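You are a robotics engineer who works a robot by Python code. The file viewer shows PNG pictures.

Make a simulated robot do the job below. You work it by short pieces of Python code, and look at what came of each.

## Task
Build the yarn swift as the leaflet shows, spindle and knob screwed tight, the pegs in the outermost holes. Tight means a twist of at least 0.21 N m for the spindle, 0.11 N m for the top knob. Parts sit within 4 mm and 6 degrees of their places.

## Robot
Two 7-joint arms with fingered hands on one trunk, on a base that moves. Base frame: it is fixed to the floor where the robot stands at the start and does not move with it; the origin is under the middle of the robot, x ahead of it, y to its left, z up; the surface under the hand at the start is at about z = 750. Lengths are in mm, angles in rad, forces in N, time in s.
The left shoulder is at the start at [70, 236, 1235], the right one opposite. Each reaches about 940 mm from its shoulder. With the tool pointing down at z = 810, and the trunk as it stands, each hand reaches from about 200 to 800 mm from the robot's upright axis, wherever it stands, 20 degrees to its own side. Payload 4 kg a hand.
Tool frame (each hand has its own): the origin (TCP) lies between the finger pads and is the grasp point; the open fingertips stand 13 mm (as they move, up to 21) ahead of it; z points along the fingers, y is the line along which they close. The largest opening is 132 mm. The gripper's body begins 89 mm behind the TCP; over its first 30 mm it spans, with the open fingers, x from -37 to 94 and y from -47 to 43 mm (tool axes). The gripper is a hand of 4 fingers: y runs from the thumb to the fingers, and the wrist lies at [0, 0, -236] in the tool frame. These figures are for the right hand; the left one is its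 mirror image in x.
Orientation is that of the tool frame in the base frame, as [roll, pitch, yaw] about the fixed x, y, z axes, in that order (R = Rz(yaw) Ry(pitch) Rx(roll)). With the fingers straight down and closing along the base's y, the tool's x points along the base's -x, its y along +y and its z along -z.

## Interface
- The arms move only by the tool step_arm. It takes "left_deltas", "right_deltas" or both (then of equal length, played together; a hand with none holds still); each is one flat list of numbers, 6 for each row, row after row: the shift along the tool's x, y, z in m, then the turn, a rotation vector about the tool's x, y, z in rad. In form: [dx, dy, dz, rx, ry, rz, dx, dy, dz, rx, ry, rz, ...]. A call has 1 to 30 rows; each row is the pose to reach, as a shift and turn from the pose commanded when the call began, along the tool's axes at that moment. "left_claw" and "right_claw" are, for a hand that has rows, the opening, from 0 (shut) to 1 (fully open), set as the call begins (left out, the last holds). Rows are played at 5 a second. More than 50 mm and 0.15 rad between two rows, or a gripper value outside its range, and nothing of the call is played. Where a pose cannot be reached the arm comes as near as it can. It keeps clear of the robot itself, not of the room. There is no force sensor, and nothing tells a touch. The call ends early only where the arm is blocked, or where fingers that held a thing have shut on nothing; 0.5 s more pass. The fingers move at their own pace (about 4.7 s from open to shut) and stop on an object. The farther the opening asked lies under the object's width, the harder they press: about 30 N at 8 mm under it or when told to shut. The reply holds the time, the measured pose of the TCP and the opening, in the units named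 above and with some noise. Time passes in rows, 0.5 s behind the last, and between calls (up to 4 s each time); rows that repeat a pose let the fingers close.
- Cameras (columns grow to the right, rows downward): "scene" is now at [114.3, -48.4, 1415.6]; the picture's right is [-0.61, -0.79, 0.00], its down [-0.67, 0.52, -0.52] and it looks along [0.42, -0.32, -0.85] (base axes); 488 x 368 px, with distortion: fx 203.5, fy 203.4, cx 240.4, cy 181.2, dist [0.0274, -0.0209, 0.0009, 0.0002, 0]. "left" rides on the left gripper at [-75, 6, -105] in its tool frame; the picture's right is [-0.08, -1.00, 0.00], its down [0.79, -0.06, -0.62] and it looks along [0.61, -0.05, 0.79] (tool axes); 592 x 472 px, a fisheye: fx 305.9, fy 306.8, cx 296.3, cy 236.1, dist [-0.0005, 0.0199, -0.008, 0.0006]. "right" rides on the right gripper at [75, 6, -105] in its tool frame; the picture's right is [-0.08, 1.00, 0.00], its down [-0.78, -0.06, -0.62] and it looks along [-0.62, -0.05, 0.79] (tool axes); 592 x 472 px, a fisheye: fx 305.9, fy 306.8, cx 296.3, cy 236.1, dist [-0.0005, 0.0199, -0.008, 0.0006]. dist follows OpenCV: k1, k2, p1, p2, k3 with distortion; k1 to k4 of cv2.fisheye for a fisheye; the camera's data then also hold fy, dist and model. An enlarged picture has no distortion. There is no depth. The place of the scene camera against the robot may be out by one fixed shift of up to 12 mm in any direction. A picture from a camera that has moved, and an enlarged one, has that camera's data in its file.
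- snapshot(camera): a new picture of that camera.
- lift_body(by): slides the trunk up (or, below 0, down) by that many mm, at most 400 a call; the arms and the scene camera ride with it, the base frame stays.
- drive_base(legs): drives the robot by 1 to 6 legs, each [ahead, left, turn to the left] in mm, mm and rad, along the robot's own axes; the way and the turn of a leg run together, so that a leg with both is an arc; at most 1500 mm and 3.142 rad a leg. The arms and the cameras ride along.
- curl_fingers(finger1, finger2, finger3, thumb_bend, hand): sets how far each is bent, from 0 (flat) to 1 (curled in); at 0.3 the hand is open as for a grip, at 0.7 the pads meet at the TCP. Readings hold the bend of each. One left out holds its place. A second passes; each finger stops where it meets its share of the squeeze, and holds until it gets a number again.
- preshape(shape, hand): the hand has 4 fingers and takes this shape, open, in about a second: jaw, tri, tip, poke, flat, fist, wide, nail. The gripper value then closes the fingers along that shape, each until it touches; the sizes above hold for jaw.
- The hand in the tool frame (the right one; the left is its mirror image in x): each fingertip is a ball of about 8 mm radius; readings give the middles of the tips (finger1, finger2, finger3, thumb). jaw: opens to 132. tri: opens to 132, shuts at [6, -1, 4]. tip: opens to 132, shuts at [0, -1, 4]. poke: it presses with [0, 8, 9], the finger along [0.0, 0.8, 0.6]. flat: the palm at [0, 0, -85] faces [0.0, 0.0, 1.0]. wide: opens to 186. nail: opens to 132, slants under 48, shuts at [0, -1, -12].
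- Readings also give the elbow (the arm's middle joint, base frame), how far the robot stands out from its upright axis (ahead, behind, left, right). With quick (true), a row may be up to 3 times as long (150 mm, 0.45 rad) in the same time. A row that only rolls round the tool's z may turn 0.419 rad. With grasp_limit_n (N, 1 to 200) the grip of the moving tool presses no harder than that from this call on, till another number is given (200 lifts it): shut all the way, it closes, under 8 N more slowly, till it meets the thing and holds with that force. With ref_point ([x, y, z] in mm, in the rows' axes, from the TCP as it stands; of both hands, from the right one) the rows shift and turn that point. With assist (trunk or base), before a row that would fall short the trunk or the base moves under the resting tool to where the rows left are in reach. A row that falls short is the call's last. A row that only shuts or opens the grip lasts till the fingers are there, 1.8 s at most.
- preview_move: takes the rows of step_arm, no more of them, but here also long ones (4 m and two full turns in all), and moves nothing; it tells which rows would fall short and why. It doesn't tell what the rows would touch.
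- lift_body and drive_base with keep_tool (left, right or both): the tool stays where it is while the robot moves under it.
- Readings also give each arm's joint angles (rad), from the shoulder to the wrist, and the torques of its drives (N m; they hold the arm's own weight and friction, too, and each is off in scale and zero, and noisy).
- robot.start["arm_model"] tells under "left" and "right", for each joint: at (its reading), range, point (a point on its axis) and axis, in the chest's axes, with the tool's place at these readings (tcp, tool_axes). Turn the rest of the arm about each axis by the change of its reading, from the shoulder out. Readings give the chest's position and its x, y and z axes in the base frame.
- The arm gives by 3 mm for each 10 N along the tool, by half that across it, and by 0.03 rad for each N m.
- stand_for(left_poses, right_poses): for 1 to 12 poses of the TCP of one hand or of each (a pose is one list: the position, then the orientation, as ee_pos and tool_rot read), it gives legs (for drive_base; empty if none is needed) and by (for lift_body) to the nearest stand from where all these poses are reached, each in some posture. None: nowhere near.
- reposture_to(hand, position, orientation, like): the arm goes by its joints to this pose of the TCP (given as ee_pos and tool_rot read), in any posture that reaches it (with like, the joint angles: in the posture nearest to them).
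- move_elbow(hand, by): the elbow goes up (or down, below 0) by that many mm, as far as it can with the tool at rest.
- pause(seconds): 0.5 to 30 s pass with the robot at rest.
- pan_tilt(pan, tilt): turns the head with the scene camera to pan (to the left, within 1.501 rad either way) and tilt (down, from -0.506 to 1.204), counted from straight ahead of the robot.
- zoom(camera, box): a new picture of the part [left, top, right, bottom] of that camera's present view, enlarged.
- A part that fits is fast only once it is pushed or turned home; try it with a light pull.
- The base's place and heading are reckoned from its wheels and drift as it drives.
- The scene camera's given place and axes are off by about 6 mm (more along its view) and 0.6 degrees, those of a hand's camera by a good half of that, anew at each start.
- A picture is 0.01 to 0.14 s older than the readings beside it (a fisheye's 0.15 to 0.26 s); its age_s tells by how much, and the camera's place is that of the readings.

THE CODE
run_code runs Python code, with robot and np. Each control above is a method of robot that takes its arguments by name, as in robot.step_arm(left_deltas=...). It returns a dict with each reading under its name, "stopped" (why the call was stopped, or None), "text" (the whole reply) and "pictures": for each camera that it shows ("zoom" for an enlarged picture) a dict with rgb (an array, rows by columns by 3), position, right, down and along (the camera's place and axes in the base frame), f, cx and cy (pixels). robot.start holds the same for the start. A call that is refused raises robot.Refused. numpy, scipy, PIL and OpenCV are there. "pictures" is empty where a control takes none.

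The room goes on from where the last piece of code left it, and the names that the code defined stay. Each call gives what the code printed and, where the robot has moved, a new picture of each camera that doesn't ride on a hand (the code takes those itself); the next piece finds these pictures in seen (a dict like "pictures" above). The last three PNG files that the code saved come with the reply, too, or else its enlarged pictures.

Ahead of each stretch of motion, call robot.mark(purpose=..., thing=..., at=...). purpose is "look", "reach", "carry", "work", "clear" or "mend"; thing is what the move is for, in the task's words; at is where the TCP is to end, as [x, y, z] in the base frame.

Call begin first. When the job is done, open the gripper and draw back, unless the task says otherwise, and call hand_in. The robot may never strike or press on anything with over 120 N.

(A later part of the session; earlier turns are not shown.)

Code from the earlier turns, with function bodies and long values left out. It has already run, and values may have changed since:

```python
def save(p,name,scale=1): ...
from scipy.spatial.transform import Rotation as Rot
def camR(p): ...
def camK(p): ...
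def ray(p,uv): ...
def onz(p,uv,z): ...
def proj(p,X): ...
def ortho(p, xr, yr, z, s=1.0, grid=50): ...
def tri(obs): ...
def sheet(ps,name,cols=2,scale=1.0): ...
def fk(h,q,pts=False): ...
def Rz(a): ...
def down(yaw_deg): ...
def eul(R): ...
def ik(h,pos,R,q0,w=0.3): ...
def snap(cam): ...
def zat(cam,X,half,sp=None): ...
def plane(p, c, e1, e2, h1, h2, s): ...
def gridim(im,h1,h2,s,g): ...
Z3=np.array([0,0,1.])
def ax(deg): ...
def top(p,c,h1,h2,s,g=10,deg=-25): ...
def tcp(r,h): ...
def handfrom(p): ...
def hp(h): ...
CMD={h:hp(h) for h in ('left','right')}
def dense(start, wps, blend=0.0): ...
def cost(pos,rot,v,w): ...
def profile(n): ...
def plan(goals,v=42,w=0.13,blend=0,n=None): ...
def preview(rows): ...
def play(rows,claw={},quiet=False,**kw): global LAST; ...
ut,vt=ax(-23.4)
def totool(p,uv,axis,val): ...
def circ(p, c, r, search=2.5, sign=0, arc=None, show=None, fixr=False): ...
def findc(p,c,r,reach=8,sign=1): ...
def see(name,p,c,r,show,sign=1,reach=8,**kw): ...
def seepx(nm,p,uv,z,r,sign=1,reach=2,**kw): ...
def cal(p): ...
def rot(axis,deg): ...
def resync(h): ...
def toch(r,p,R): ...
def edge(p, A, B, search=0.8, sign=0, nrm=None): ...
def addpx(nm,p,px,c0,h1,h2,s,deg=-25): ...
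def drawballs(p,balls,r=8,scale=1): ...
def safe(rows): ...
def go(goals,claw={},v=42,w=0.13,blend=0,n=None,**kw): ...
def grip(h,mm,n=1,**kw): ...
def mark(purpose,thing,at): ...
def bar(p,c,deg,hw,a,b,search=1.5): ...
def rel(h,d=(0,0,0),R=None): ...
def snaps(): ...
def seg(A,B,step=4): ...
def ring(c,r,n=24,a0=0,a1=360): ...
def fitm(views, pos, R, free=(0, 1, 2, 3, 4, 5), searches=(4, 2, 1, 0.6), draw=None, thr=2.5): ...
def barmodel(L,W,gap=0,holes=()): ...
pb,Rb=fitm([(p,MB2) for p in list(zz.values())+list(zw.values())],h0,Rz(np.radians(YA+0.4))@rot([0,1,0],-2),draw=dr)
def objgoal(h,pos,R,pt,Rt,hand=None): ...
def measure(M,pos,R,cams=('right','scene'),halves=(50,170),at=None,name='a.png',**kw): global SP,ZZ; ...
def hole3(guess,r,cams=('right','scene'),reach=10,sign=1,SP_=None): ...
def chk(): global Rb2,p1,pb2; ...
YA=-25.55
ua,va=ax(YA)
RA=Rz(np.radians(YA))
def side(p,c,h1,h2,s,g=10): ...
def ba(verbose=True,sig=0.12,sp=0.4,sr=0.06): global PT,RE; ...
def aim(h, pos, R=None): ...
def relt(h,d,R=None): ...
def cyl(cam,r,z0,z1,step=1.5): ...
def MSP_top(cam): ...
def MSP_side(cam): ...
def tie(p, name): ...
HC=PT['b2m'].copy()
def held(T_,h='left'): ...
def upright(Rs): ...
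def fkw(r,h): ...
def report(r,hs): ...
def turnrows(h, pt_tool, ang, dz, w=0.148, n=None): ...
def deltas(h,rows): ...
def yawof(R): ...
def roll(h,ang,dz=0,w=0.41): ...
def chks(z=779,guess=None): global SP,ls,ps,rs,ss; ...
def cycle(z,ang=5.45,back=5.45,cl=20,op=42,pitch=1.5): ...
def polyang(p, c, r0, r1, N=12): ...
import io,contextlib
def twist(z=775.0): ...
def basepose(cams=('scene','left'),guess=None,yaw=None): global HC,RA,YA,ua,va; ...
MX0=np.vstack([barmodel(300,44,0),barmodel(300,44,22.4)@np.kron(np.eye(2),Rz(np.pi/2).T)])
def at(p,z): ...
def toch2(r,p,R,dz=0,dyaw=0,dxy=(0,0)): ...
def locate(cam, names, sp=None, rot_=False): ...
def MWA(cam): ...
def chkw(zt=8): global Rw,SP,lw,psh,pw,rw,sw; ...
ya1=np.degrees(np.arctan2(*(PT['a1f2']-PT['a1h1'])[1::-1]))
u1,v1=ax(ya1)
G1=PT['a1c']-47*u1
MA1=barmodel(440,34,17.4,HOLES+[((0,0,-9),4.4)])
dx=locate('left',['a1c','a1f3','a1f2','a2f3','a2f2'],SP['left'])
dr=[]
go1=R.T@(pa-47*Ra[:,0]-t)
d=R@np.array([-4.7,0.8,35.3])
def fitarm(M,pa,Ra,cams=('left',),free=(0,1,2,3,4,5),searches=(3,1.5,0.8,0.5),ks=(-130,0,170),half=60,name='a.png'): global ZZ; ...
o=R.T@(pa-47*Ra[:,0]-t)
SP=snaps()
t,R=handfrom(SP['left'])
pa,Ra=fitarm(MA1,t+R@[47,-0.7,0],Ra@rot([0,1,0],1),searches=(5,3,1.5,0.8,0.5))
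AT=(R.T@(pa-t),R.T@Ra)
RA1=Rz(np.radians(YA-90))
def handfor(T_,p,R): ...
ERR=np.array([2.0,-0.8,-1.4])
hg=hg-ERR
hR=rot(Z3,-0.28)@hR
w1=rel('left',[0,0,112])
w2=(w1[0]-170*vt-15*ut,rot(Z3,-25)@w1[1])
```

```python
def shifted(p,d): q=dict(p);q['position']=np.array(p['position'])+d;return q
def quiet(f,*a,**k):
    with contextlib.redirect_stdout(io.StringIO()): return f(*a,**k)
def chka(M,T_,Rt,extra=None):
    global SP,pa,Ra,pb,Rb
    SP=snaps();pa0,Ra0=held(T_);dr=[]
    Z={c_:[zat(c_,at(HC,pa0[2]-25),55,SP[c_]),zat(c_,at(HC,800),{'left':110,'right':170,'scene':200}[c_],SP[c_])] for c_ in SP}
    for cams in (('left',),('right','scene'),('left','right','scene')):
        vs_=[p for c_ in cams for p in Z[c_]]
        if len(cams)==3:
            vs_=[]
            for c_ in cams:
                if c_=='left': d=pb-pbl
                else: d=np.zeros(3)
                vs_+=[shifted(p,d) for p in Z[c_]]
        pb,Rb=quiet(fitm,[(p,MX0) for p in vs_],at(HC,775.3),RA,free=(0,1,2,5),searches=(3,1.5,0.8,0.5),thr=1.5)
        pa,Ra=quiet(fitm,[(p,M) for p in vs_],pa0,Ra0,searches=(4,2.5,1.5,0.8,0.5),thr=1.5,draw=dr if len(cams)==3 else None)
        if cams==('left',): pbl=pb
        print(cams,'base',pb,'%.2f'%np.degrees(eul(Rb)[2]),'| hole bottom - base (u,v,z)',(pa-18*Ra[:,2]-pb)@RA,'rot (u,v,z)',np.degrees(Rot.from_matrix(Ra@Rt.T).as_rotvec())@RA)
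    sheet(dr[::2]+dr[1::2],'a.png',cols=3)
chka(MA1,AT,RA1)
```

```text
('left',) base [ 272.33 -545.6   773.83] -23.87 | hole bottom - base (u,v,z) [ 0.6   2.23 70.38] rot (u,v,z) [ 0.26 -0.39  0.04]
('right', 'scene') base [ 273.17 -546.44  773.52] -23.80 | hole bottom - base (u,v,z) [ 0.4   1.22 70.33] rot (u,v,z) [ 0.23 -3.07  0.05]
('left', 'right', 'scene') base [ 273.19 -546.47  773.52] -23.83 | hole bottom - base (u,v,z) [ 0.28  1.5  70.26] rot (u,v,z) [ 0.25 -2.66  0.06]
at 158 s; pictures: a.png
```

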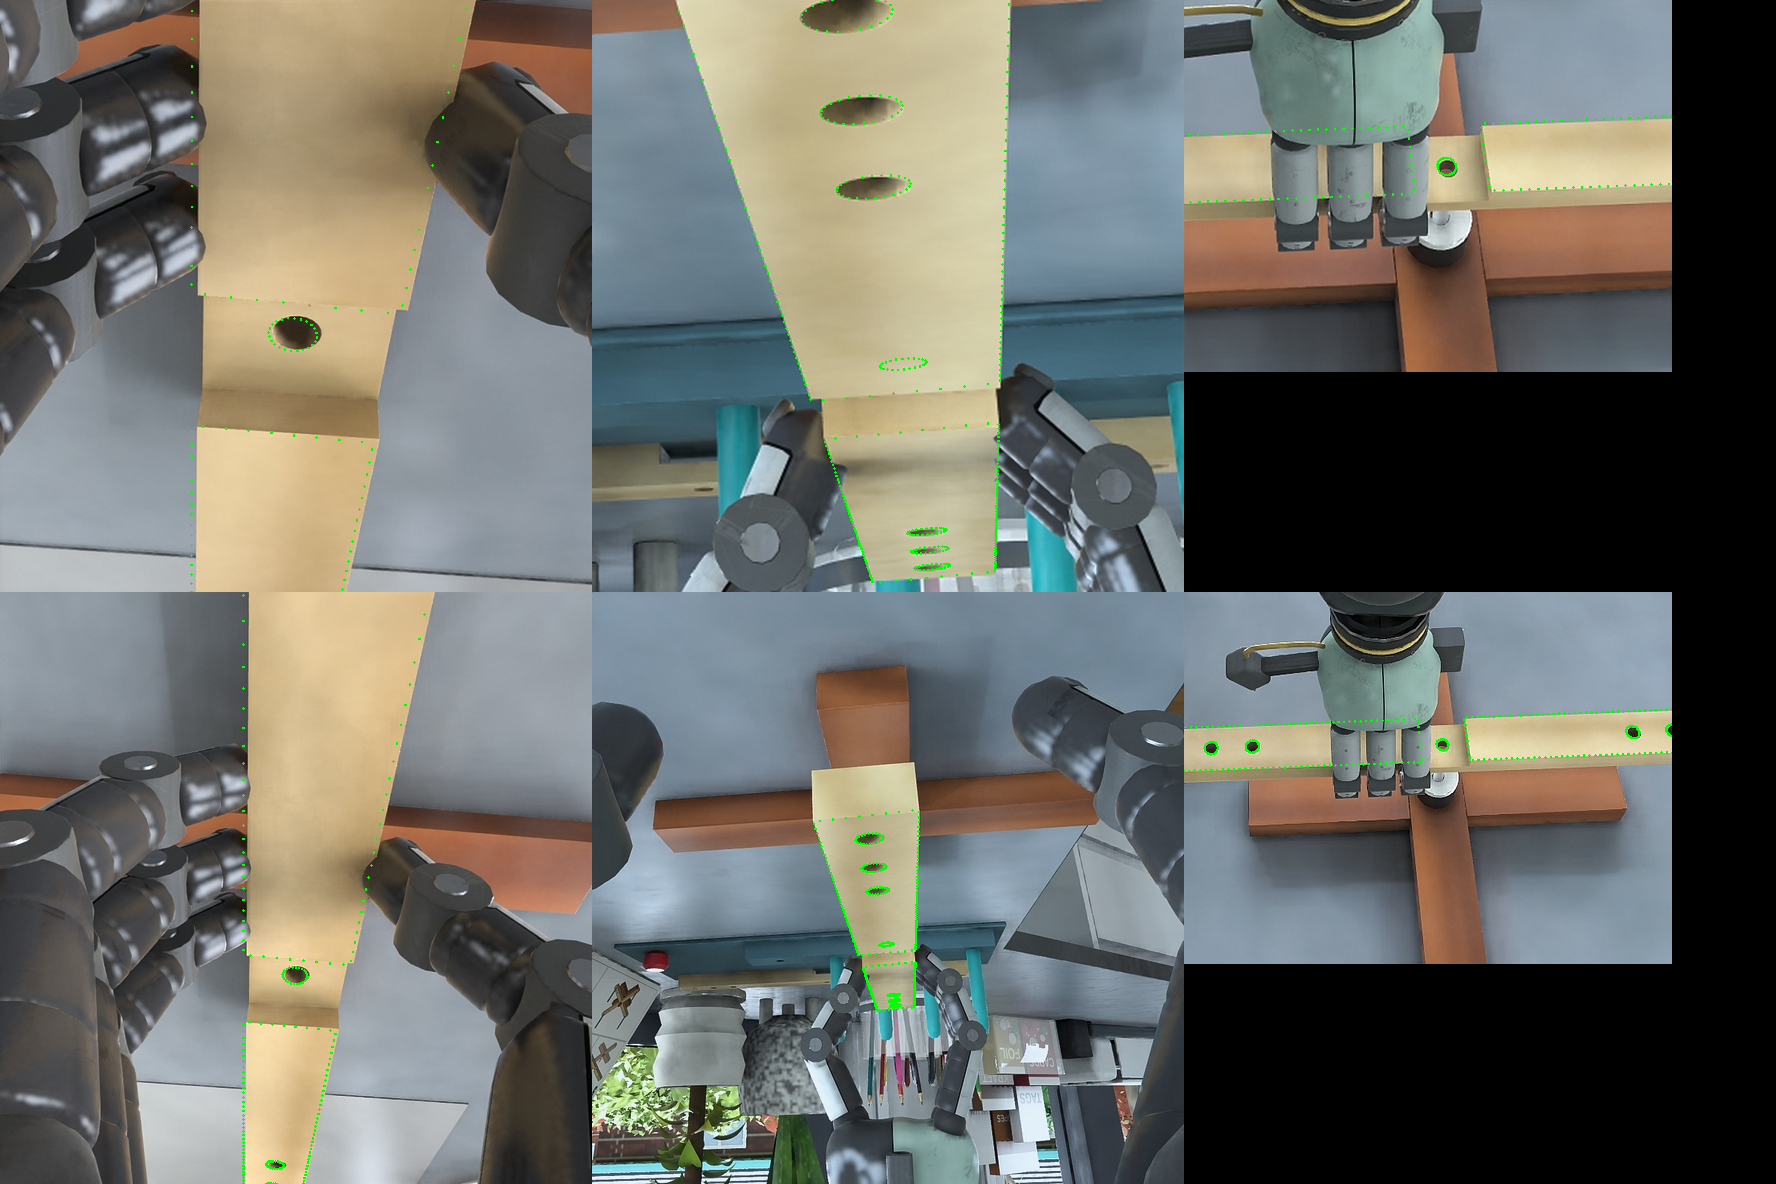

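```python
r=go({'left':[rel('left',-0.3*ua-1.7*va+[0,0,-12.3],rot(va,0.4)@rot(ua,-0.25))]},v=7)
```

```text
left at [ 289.83 -500.68  849.01] err cam [ 1.24  0.83 -0.4 ] fk [ 1.37  3.25 -0.83] rot err [ 0.11 -0.1   0.37] gap 30.8
   q [1.417, 0.428, -1.904, 1.747, -1.178, -0.178, 0.075] tq [21.51, 0.91, 7.11, 3.15, 0.15, -0.05, 0.1]
   tips [[-23.5, 21.6, 5.0], [-0.8, 22.6, 4.9], [23.0, 22.2, 5.5], [0.3, -24.1, 3.4]]
at 158 s; pictures: scene
```

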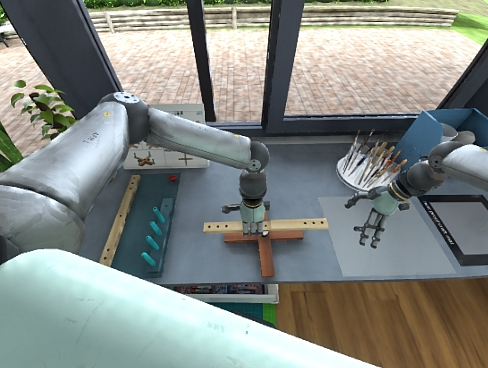

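```python
def chka(M,T_,Rt,MBase=None):
    global SP,pa,Ra,pb,Rb
    SP=snaps();pa0,Ra0=held(T_);dr=[];MB=MX0 if MBase is None else MBase
    Z={c_:[zat(c_,at(HC,pa0[2]-25),55,SP[c_]),zat(c_,at(HC,800),{'left':110,'right':170,'scene':200}[c_],SP[c_])] for c_ in SP}
    kw=dict(searches=(3,1.5,0.8,0.5),thr=1.5)
    pb,Rb=quiet(fitm,[(p,MB) for p in Z['left']],at(HC,774.5),RA,free=(0,1,2,5),**kw)
    pa,Ra=quiet(fitm,[(p,M) for p in Z['left']],pa0,Ra0,searches=(5,2.5,1.5,0.8,0.5),thr=1.5,draw=dr)
    t,R=handfrom(SP['left'])
    print('left: base',pb,'%.2f'%np.degrees(eul(Rb)[2]),'| hole bottom - base (u,v,z)',(pa-18*Ra[:,2]-pb)@RA,'rot (u,v,z)',np.degrees(Rot.from_matrix(Ra@Rt.T).as_rotvec())@RA,'in tool',R.T@(pa-t))
    b,Rb_=quiet(fitm,[(p,MB) for p in Z['scene']],pb,Rb,free=(0,1,5),**kw);a,Ra_=quiet(fitm,[(p,M) for p in Z['scene']],pa,Ra,free=(0,1,5),draw=dr,**kw)
    print('scene: base',b,'%.2f'%np.degrees(eul(Rb_)[2]),(a-18*Ra_[:,2]-b)@RA)
    b,Rb_=quiet(fitm,[(p,MB) for p in Z['right']],pb,Rb,free=(0,1,2,5),**kw);a,Ra_=quiet(fitm,[(p,M) for p in Z['right']],pa,Ra,draw=dr,**kw)
    print('right: base',b,'%.2f'%np.degrees(eul(Rb_)[2]),(a-18*Ra_[:,2]-b)@RA,np.degrees(Rot.from_matrix(Ra_@Rt.T).as_rotvec())@RA)
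    s=top(cal(zat('scene',at(HC,pa[2]-20),20,SP['scene'])),at(HC,pa[2]-9),29,29,10,5,YA)
    sheet([dr[0],dr[4],s,dr[1],dr[5],dr[3]],'a.png',cols=3)
chka(MA1,AT,RA1)
```

```text
left: base [ 272.64 -544.17  774.39] -23.66 | hole bottom - base (u,v,z) [-0.2  -2.01 58.33] rot (u,v,z) [0.15 0.17 0.01] in tool [48.82 -1.4  -0.89]
scene: base [ 272.8  -545.85  774.39] -23.62 [-1.24 -2.12 58.33]
right: base [ 269.08 -546.51  774.27] -23.75 [ 3.33 -1.77 59.69] [0.07 0.18 0.01]
at 158 s; pictures: a.png
```

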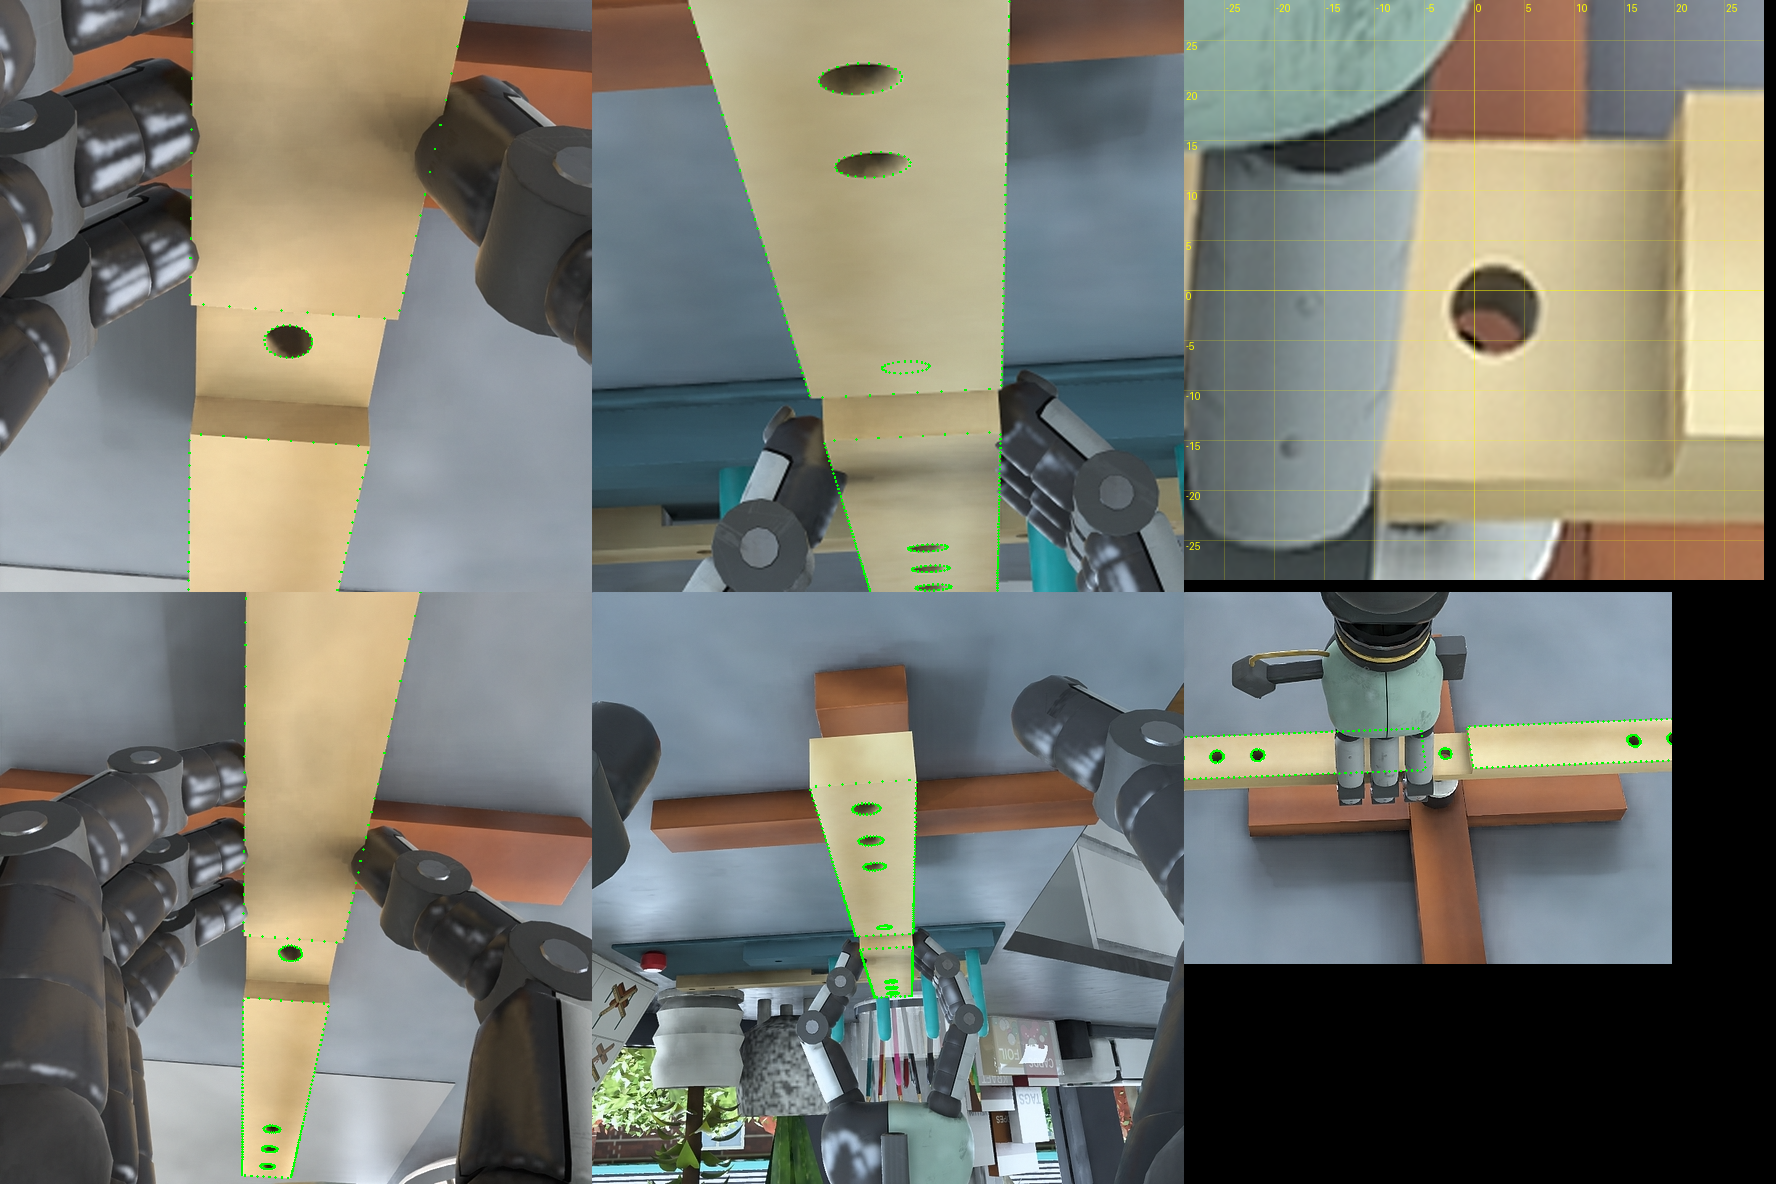

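```python
r=go({'left':[rel('left',0.8*ua+2.2*va+[0,0,-1.5])]},n=1)
```

```text
left at [ 291.87 -498.4   846.67] err cam [ 1.67  1.41 -1.24] fk [ 2.08  2.98 -0.83] rot err [ 0.08 -0.05  0.31] gap 30.8
   q [1.415, 0.433, -1.906, 1.745, -1.175, -0.18, 0.068] tq [21.62, 0.33, 6.44, 2.32, 0.22, 0.03, 0.16]
   tips [[-23.5, 21.6, 5.0], [-0.8, 22.6, 4.9], [23.0, 22.2, 5.5], [0.3, -24.1, 3.4]]
at 159 s; pictures: scene
```

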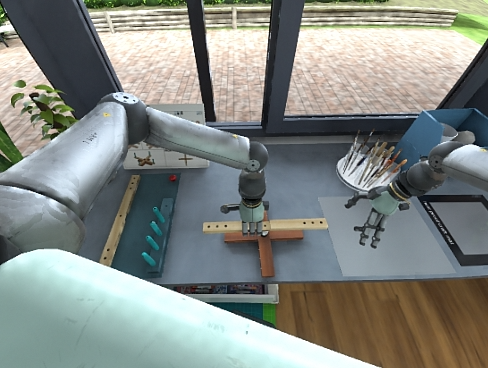

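```python
chka(MA1,AT,RA1)
```

```text
left: base [ 271.23 -548.8   771.85] -24.59 | hole bottom - base (u,v,z) [ 0.11  5.7  58.65] rot (u,v,z) [-0.    0.29 -0.01] in tool [48.77 -1.41 -0.98]
scene: base [ 271.62 -546.46  771.85] -24.28 [ 1.1   1.   58.65]
right: base [ 269.23 -550.5   775.73] -23.75 [ 2.24  2.86 56.23] [0.01 0.35 0.01]
at 159 s; pictures: a.png
```

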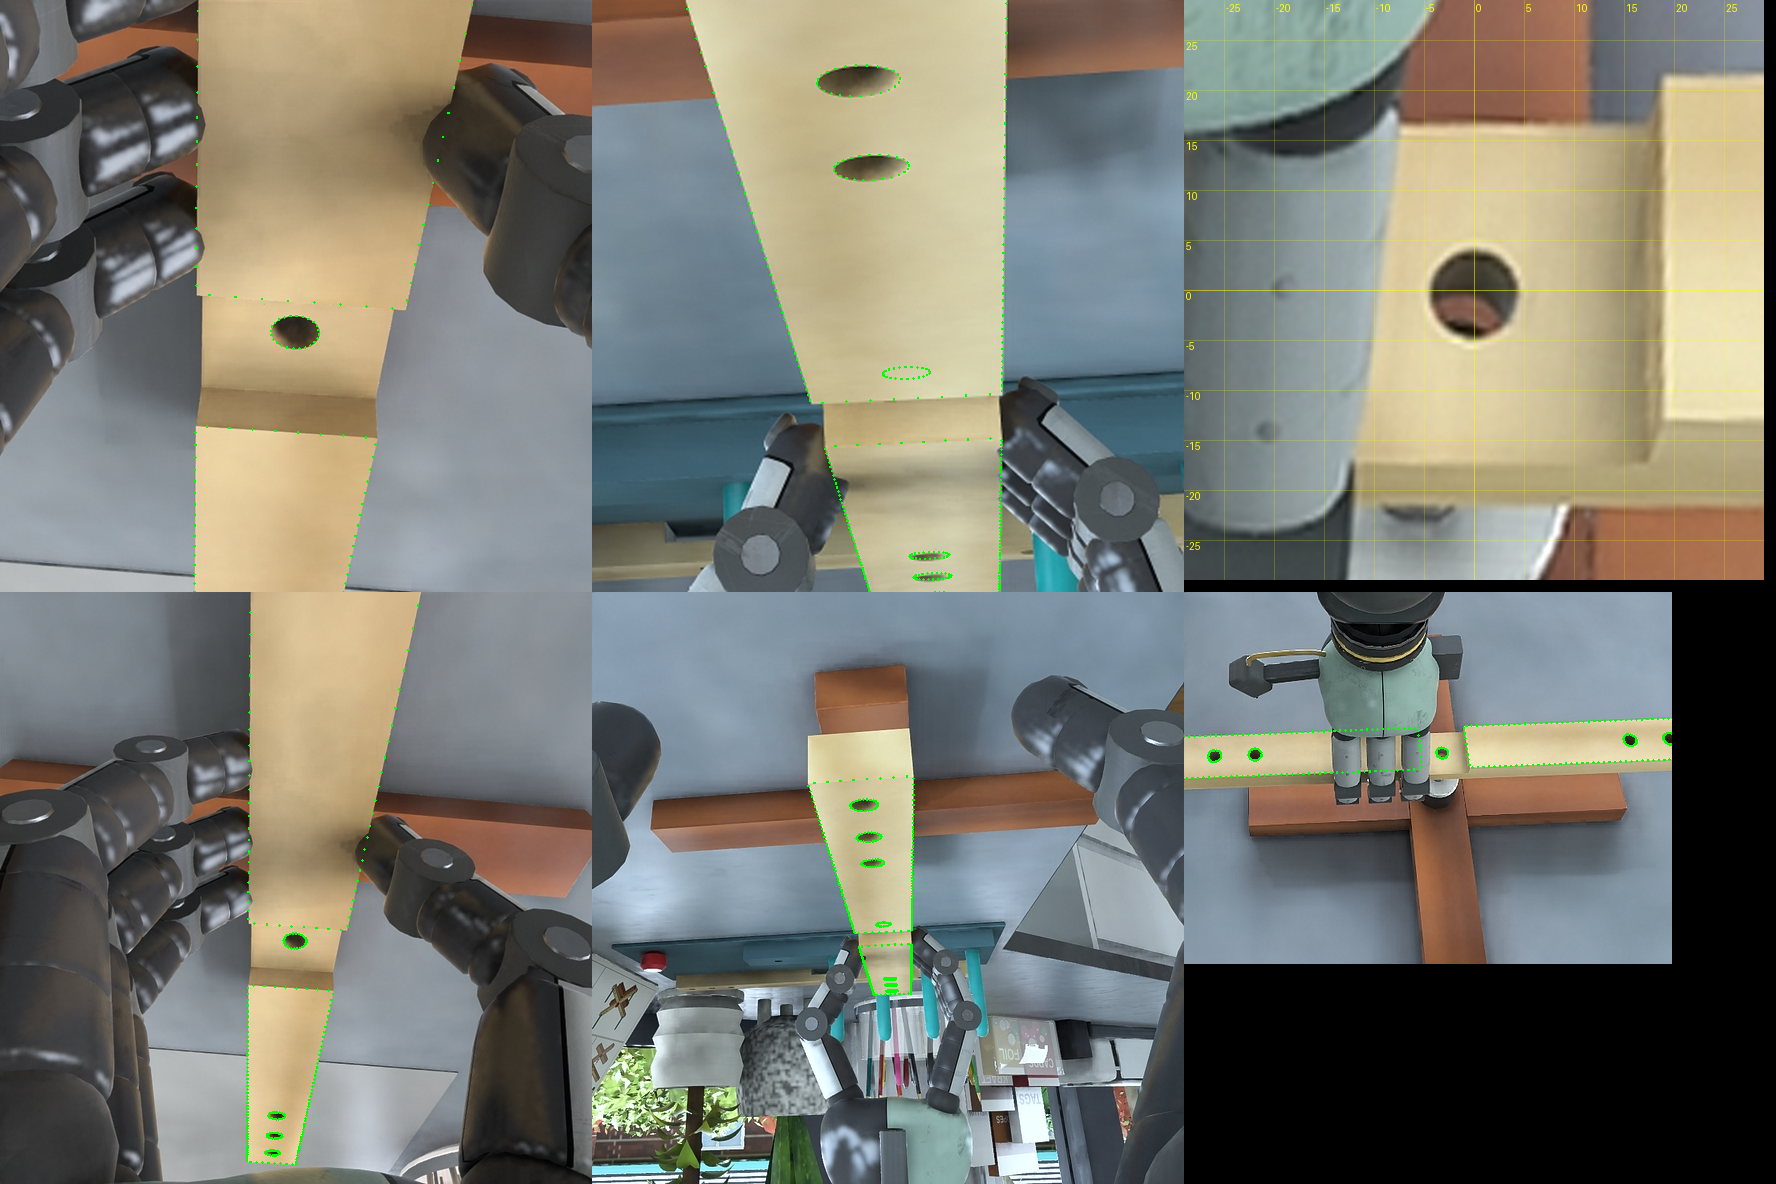

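```python
rows={'left':[rel('left',[0,0,-z]) for z in (1.5,3.5,6,9,12.5)]}
r=play(safe(rows))
def look(M,T_,Rt):
    global SP,pa,Ra
    SP=snaps();pa0,Ra0=held(T_);t,R=handfrom(SP['left']);dr=[]
    Z=[zat('left',pa0,45,SP['left']),zat('left',pa0,110,SP['left'])]
    pa,Ra=quiet(fitm,[(p,M) for p in Z],pa0,Ra0,searches=(5,2.5,1.5,0.8,0.5),thr=1.5,draw=dr)
    print('arm',pa,'in tool',R.T@(pa-t),'rot',np.degrees(Rot.from_matrix(Ra@Rt.T).as_rotvec())@RA)
    s=top(cal(zat('scene',at(HC,pa[2]-20),20,SP['scene'])),at(HC,pa[2]-9),29,29,10,5,YA)
    sheet([dr[0],s,zat('right',at(HC,805),110,SP['right'])],'a.png',cols=3)
look(MA1,AT,RA1)
```

```text
left at [ 292.4  -500.84  835.55] err cam [ 2.2  -1.02  0.15] fk [2.12 0.7  0.25] rot err [ 0.02 -0.05  0.34] gap 30.9
   q [1.395, 0.422, -1.915, 1.716, -1.154, -0.192, 0.049] tq [19.76, -0.03, 7.01, 1.87, 0.62, -0.12, 0.13]
   tips [[-23.5, 21.6, 5.0], [-0.8, 22.6, 4.9], [23.0, 22.2, 5.5], [0.3, -24.1, 3.4]]
arm [ 274.16 -545.99  837.63] in tool [48.71 -1.27 -1.17] rot [-0.23  0.24 -0.09]
at 160 s; pictures: scene, a.png
```

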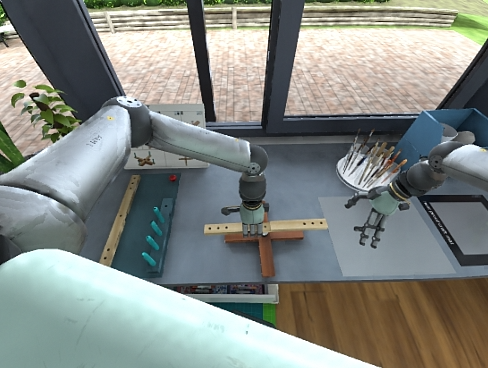

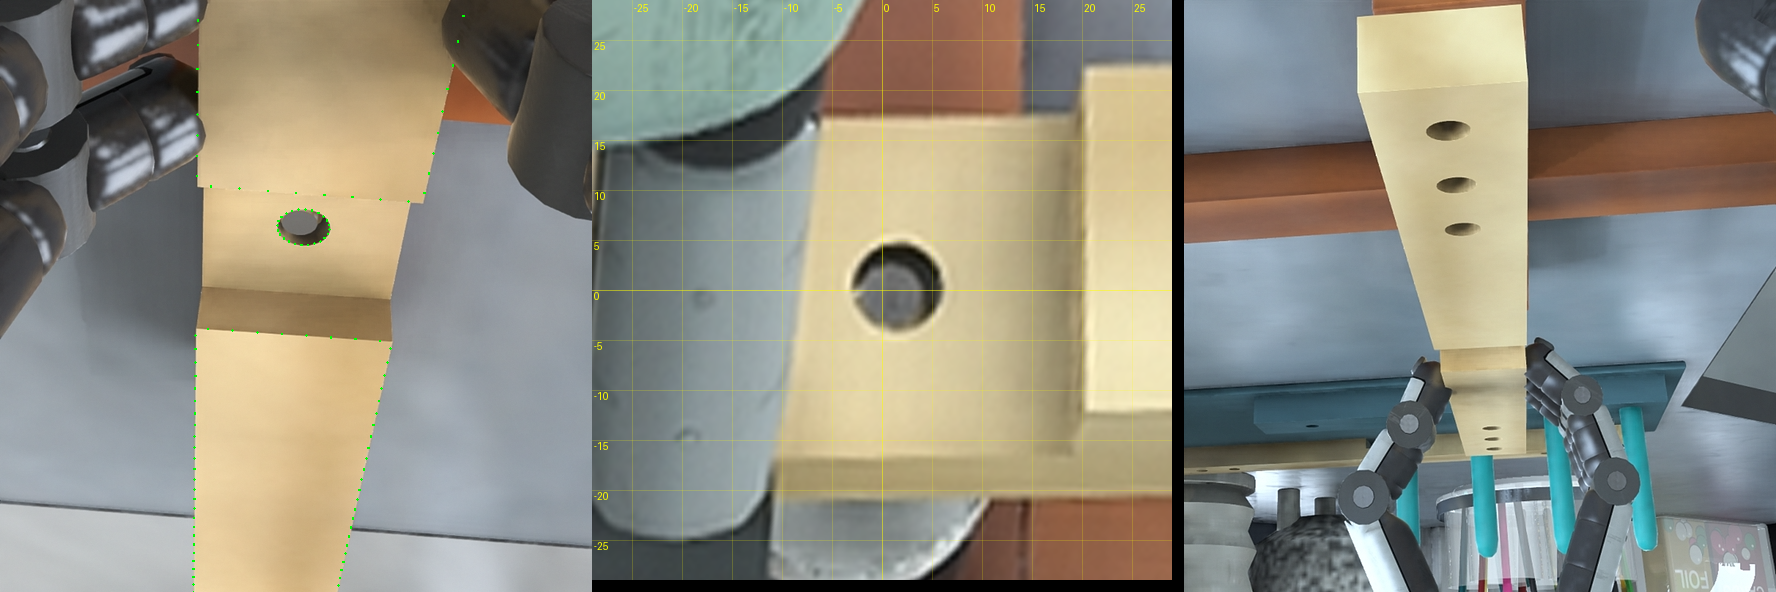

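```python
c_=0.8*va-0.4*ua
r=go({'left':[rel('left',c_+[0,0,-4]),rel('left',c_+[0,0,-20.3])]},v=6)
look(MA1,AT,RA1)
```

```text
left at [ 293.49 -499.63  821.85] err cam [ 3.33 -0.71  6.74] fk [2.52 2.88 7.14] rot err [-0.36  0.2   0.37] gap 31.5
   q [1.368, 0.422, -1.923, 1.688, -1.126, -0.204, 0.019] tq [13.42, -1.26, 3.75, 0.33, 0.77, -0.3, 0.13]
   tips [[-22.4, 23.1, 4.6], [-0.3, 22.5, 3.7], [23.4, 21.6, 4.6], [-0.2, -23.0, 2.4]]
arm [ 278.22 -537.77  832.52] in tool [41.33 -0.94 -9.58] rot [-0.08  9.57 -1.1 ]
at 162 s; pictures: scene, a.png
```

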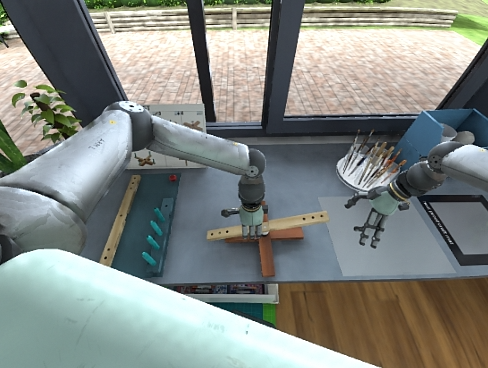

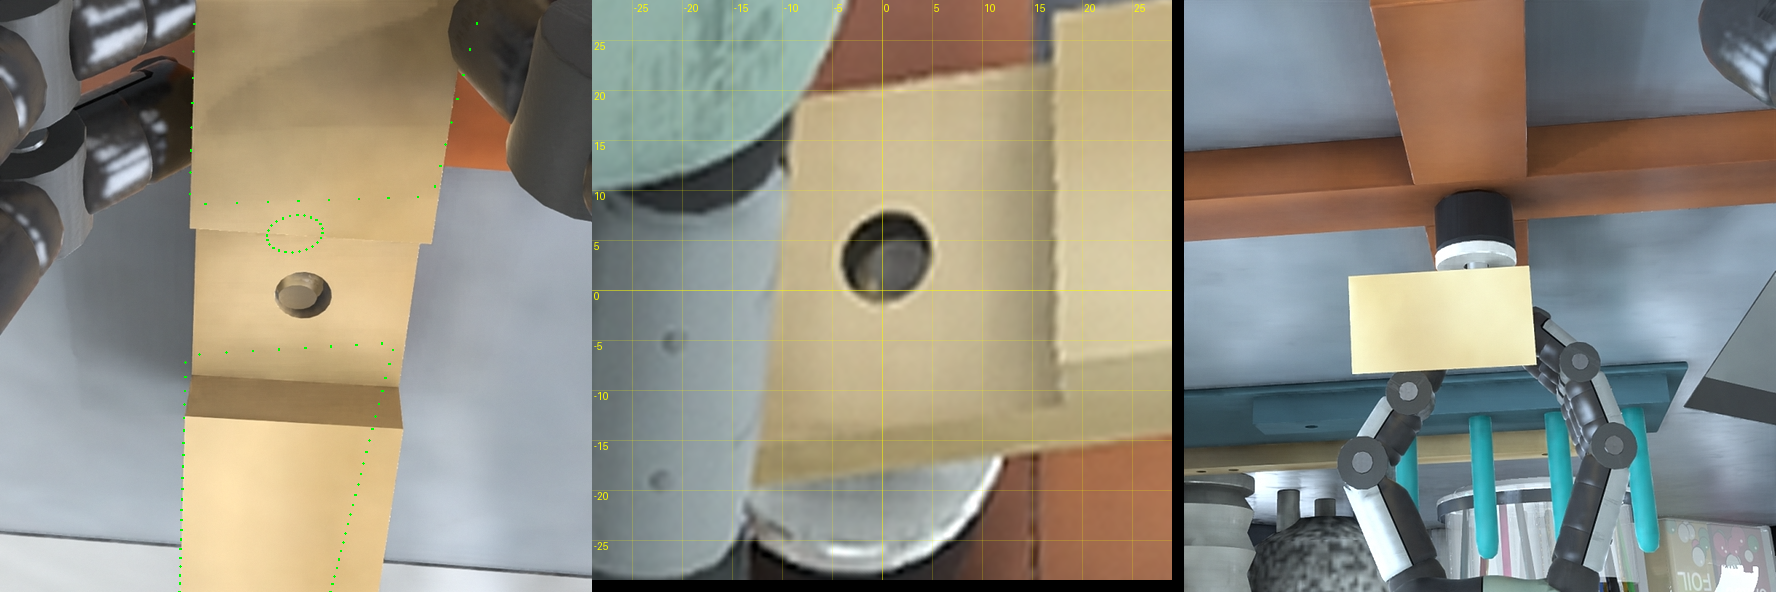

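```python
SP=snaps();t,R=handfrom(SP['left']);dr=[]
Z=[zat('left',at(HC,830),45,SP['left']),zat('left',at(HC,830),110,SP['left']),zat('scene',at(HC,830),230,SP['scene'])]
Ra0=rot(ua,-15)@RA1;pa0=onz(cal(Z[0]),proj(cal(Z[0]),at(HC,828)),828)+9*Ra0[:,2]
pa,Ra=fitm([(p,MA1) for p in Z[:2]],pa0,Ra0,searches=(7,5,2.5,1.5,0.8,0.5),thr=1.5,draw=dr)
print('in tool',R.T@(pa-t),'rot',np.degrees(Rot.from_matrix(Ra@RA1.T).as_rotvec())@RA,'ends',pa+220*Ra[:,0],pa-220*Ra[:,0])
fitm([(Z[2],MA1)],pa,Ra,free=(0,1),searches=(2.5,1.5,0.8),thr=1.5,draw=dr)
rz=zat('right',at(HC,790),170,SP['right'])
fitm([(Z[2],MX0),(rz,MX0)],at(HC,774.5),RA,searches=(4,2.5,1.5,0.8),thr=1.5,draw=dr)
sheet(dr+[SP['left'],zat('scene',t,50,SP['scene'])],'a.png',cols=3)
```

```text
fit [ 276.73 -542.36  838.5 ] rpy [  -0.23  -14.2  -113.17] med 0.09 [80, 185]
in tool [ 46.3   -1.26 -15.43] rot [-14.2    0.16   0.57] ends [ 192.82 -738.44  892.45] [ 360.64 -346.28  784.54]
fit [ 275.14 -544.21  838.5 ] rpy [  -0.23  -14.2  -113.17] med 0.43 [369]
fit [ 273.42 -547.52  773.19] rpy [ -0.23   0.11 -23.73] med 0.19 [257, 274]
at 162 s; pictures: a.png
```

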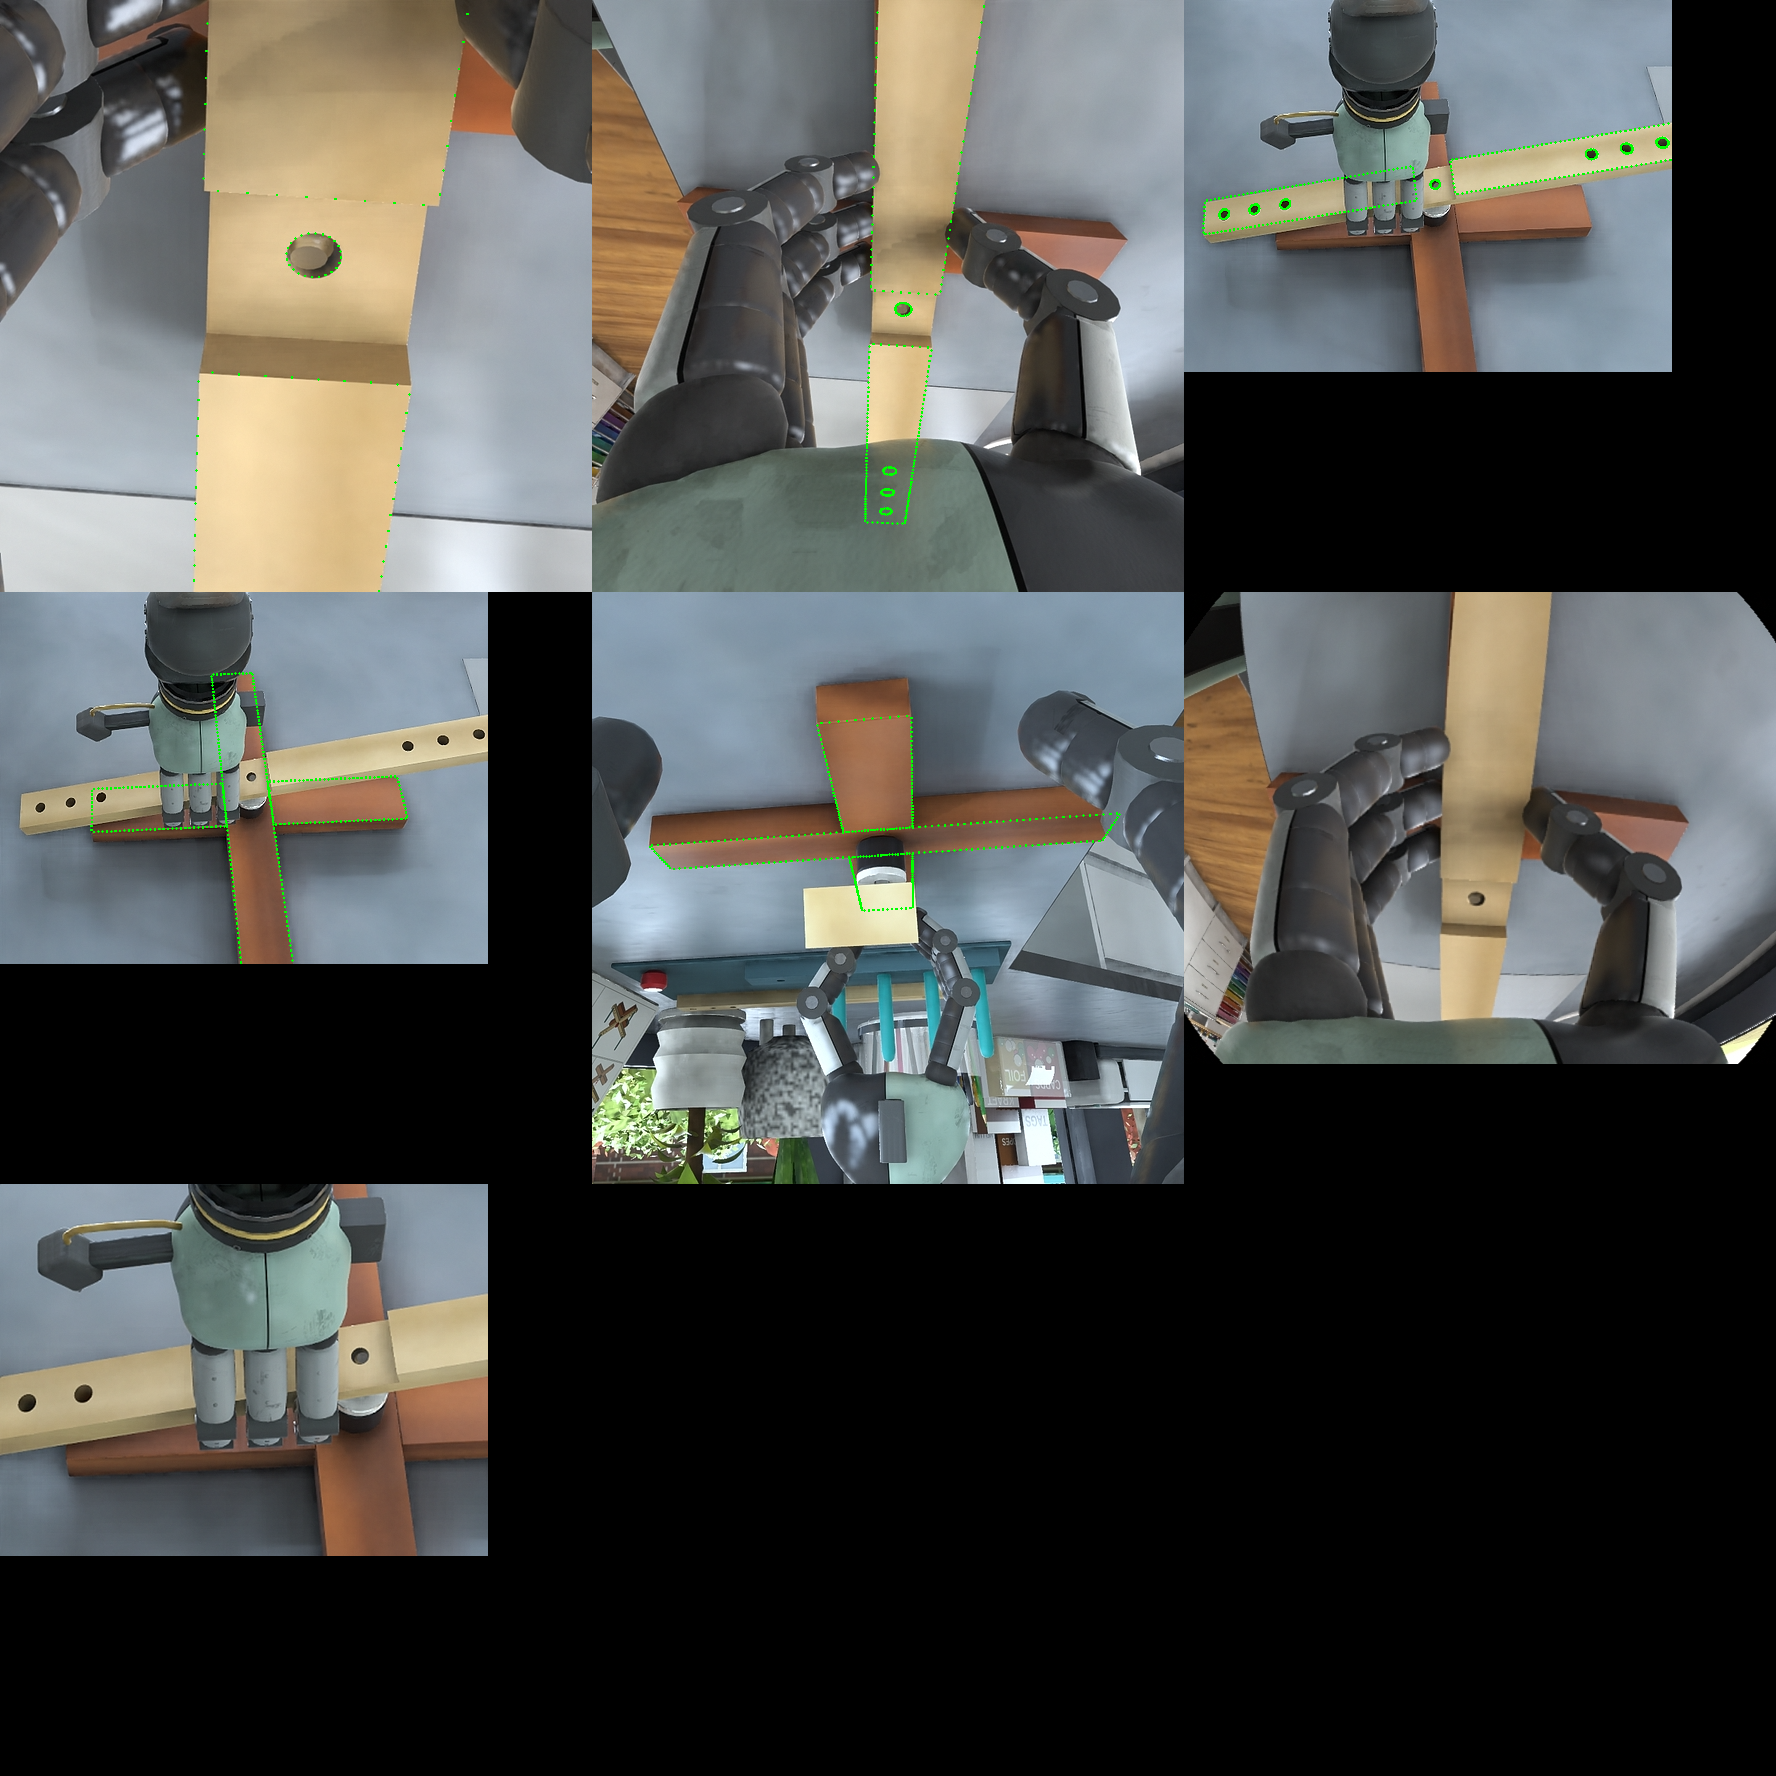

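```python
def about(h,pivot,R_,d=(0,0,0),hand=None):
    t,Rh=hand or hp(h);tn=pivot+R_@(t-pivot)+np.array(d,float)
    return (CMD[h][0]+tn-t,R_@CMD[h][1])
piv=pa-13*Ra[:,2]
g1=rel('left',[0,0,7.5]);g2=about('left',piv,rot(ua,8),[0,0,10.0])
mark('mend','lower arm, tilted on the shaft',g2[0])
r=go({'left':[g1,g2]},v=4,w=0.04)
SP=snaps();t,R=handfrom(SP['left'])
def refit(M,pa0,Ra0,Rt):
    global pa,Ra,AT,SP
    SP=snaps();t,R=handfrom(SP['left']);dr=[]
    Z=[zat('left',pa0,45,SP['left']),zat('left',pa0,110,SP['left'])]
    pa,Ra=fitm([(p,M) for p in Z],pa0,Ra0,searches=(7,5,2.5,1.5,0.8,0.5),thr=1.5,draw=dr)
    AT=(R.T@(pa-t),R.T@Ra)
    print('arm',pa,'in tool',AT[0],'rot',np.degrees(Rot.from_matrix(Ra@Rt.T).as_rotvec())@RA)
    s=top(cal(zat('scene',at(HC,pa[2]-20),20,SP['scene'])),at(HC,pa[2]-9),14.5,14.5,20,2,YA)
    l=top(cal(zat('left',pa-[0,0,9],10,SP['left'])),pa-9*Ra[:,2],9.5,9.5,30,1,YA)
    sheet([dr[0],dr[1],zat('right',at(HC,805),110,SP['right']),s,l],'a.png',cols=3)
refit(MA1,at(HC,838.5),rot(ua,-3)@RA1,RA1)
```

```text
left at [ 291.11 -498.44  831.97] err cam [ 0.91  0.4  -0.  ] fk [2.1  1.89 0.82] rot err [ 0.01 -0.26  0.38] gap 31.5
   q [1.422, 0.284, -1.972, 1.609, -1.248, -0.124, 0.112] tq [22.28, -0.88, 6.3, 1.71, -0.43, 0.16, 0.17]
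   tips [[-22.4, 23.1, 4.6], [0.1, 22.3, 5.7], [23.4, 23.9, 5.1], [-0.2, -23.0, 2.4]]
fit [ 272.9  -541.8   841.01] rpy [   0.09   -1.4  -114.01] med 0.14 [72, 185]
arm [ 272.9  -541.8   841.01] in tool [ 45.58  -0.24 -14.7 ] rot [-1.4  -0.08 -0.24]
at 164 s; pictures: scene, a.png
```

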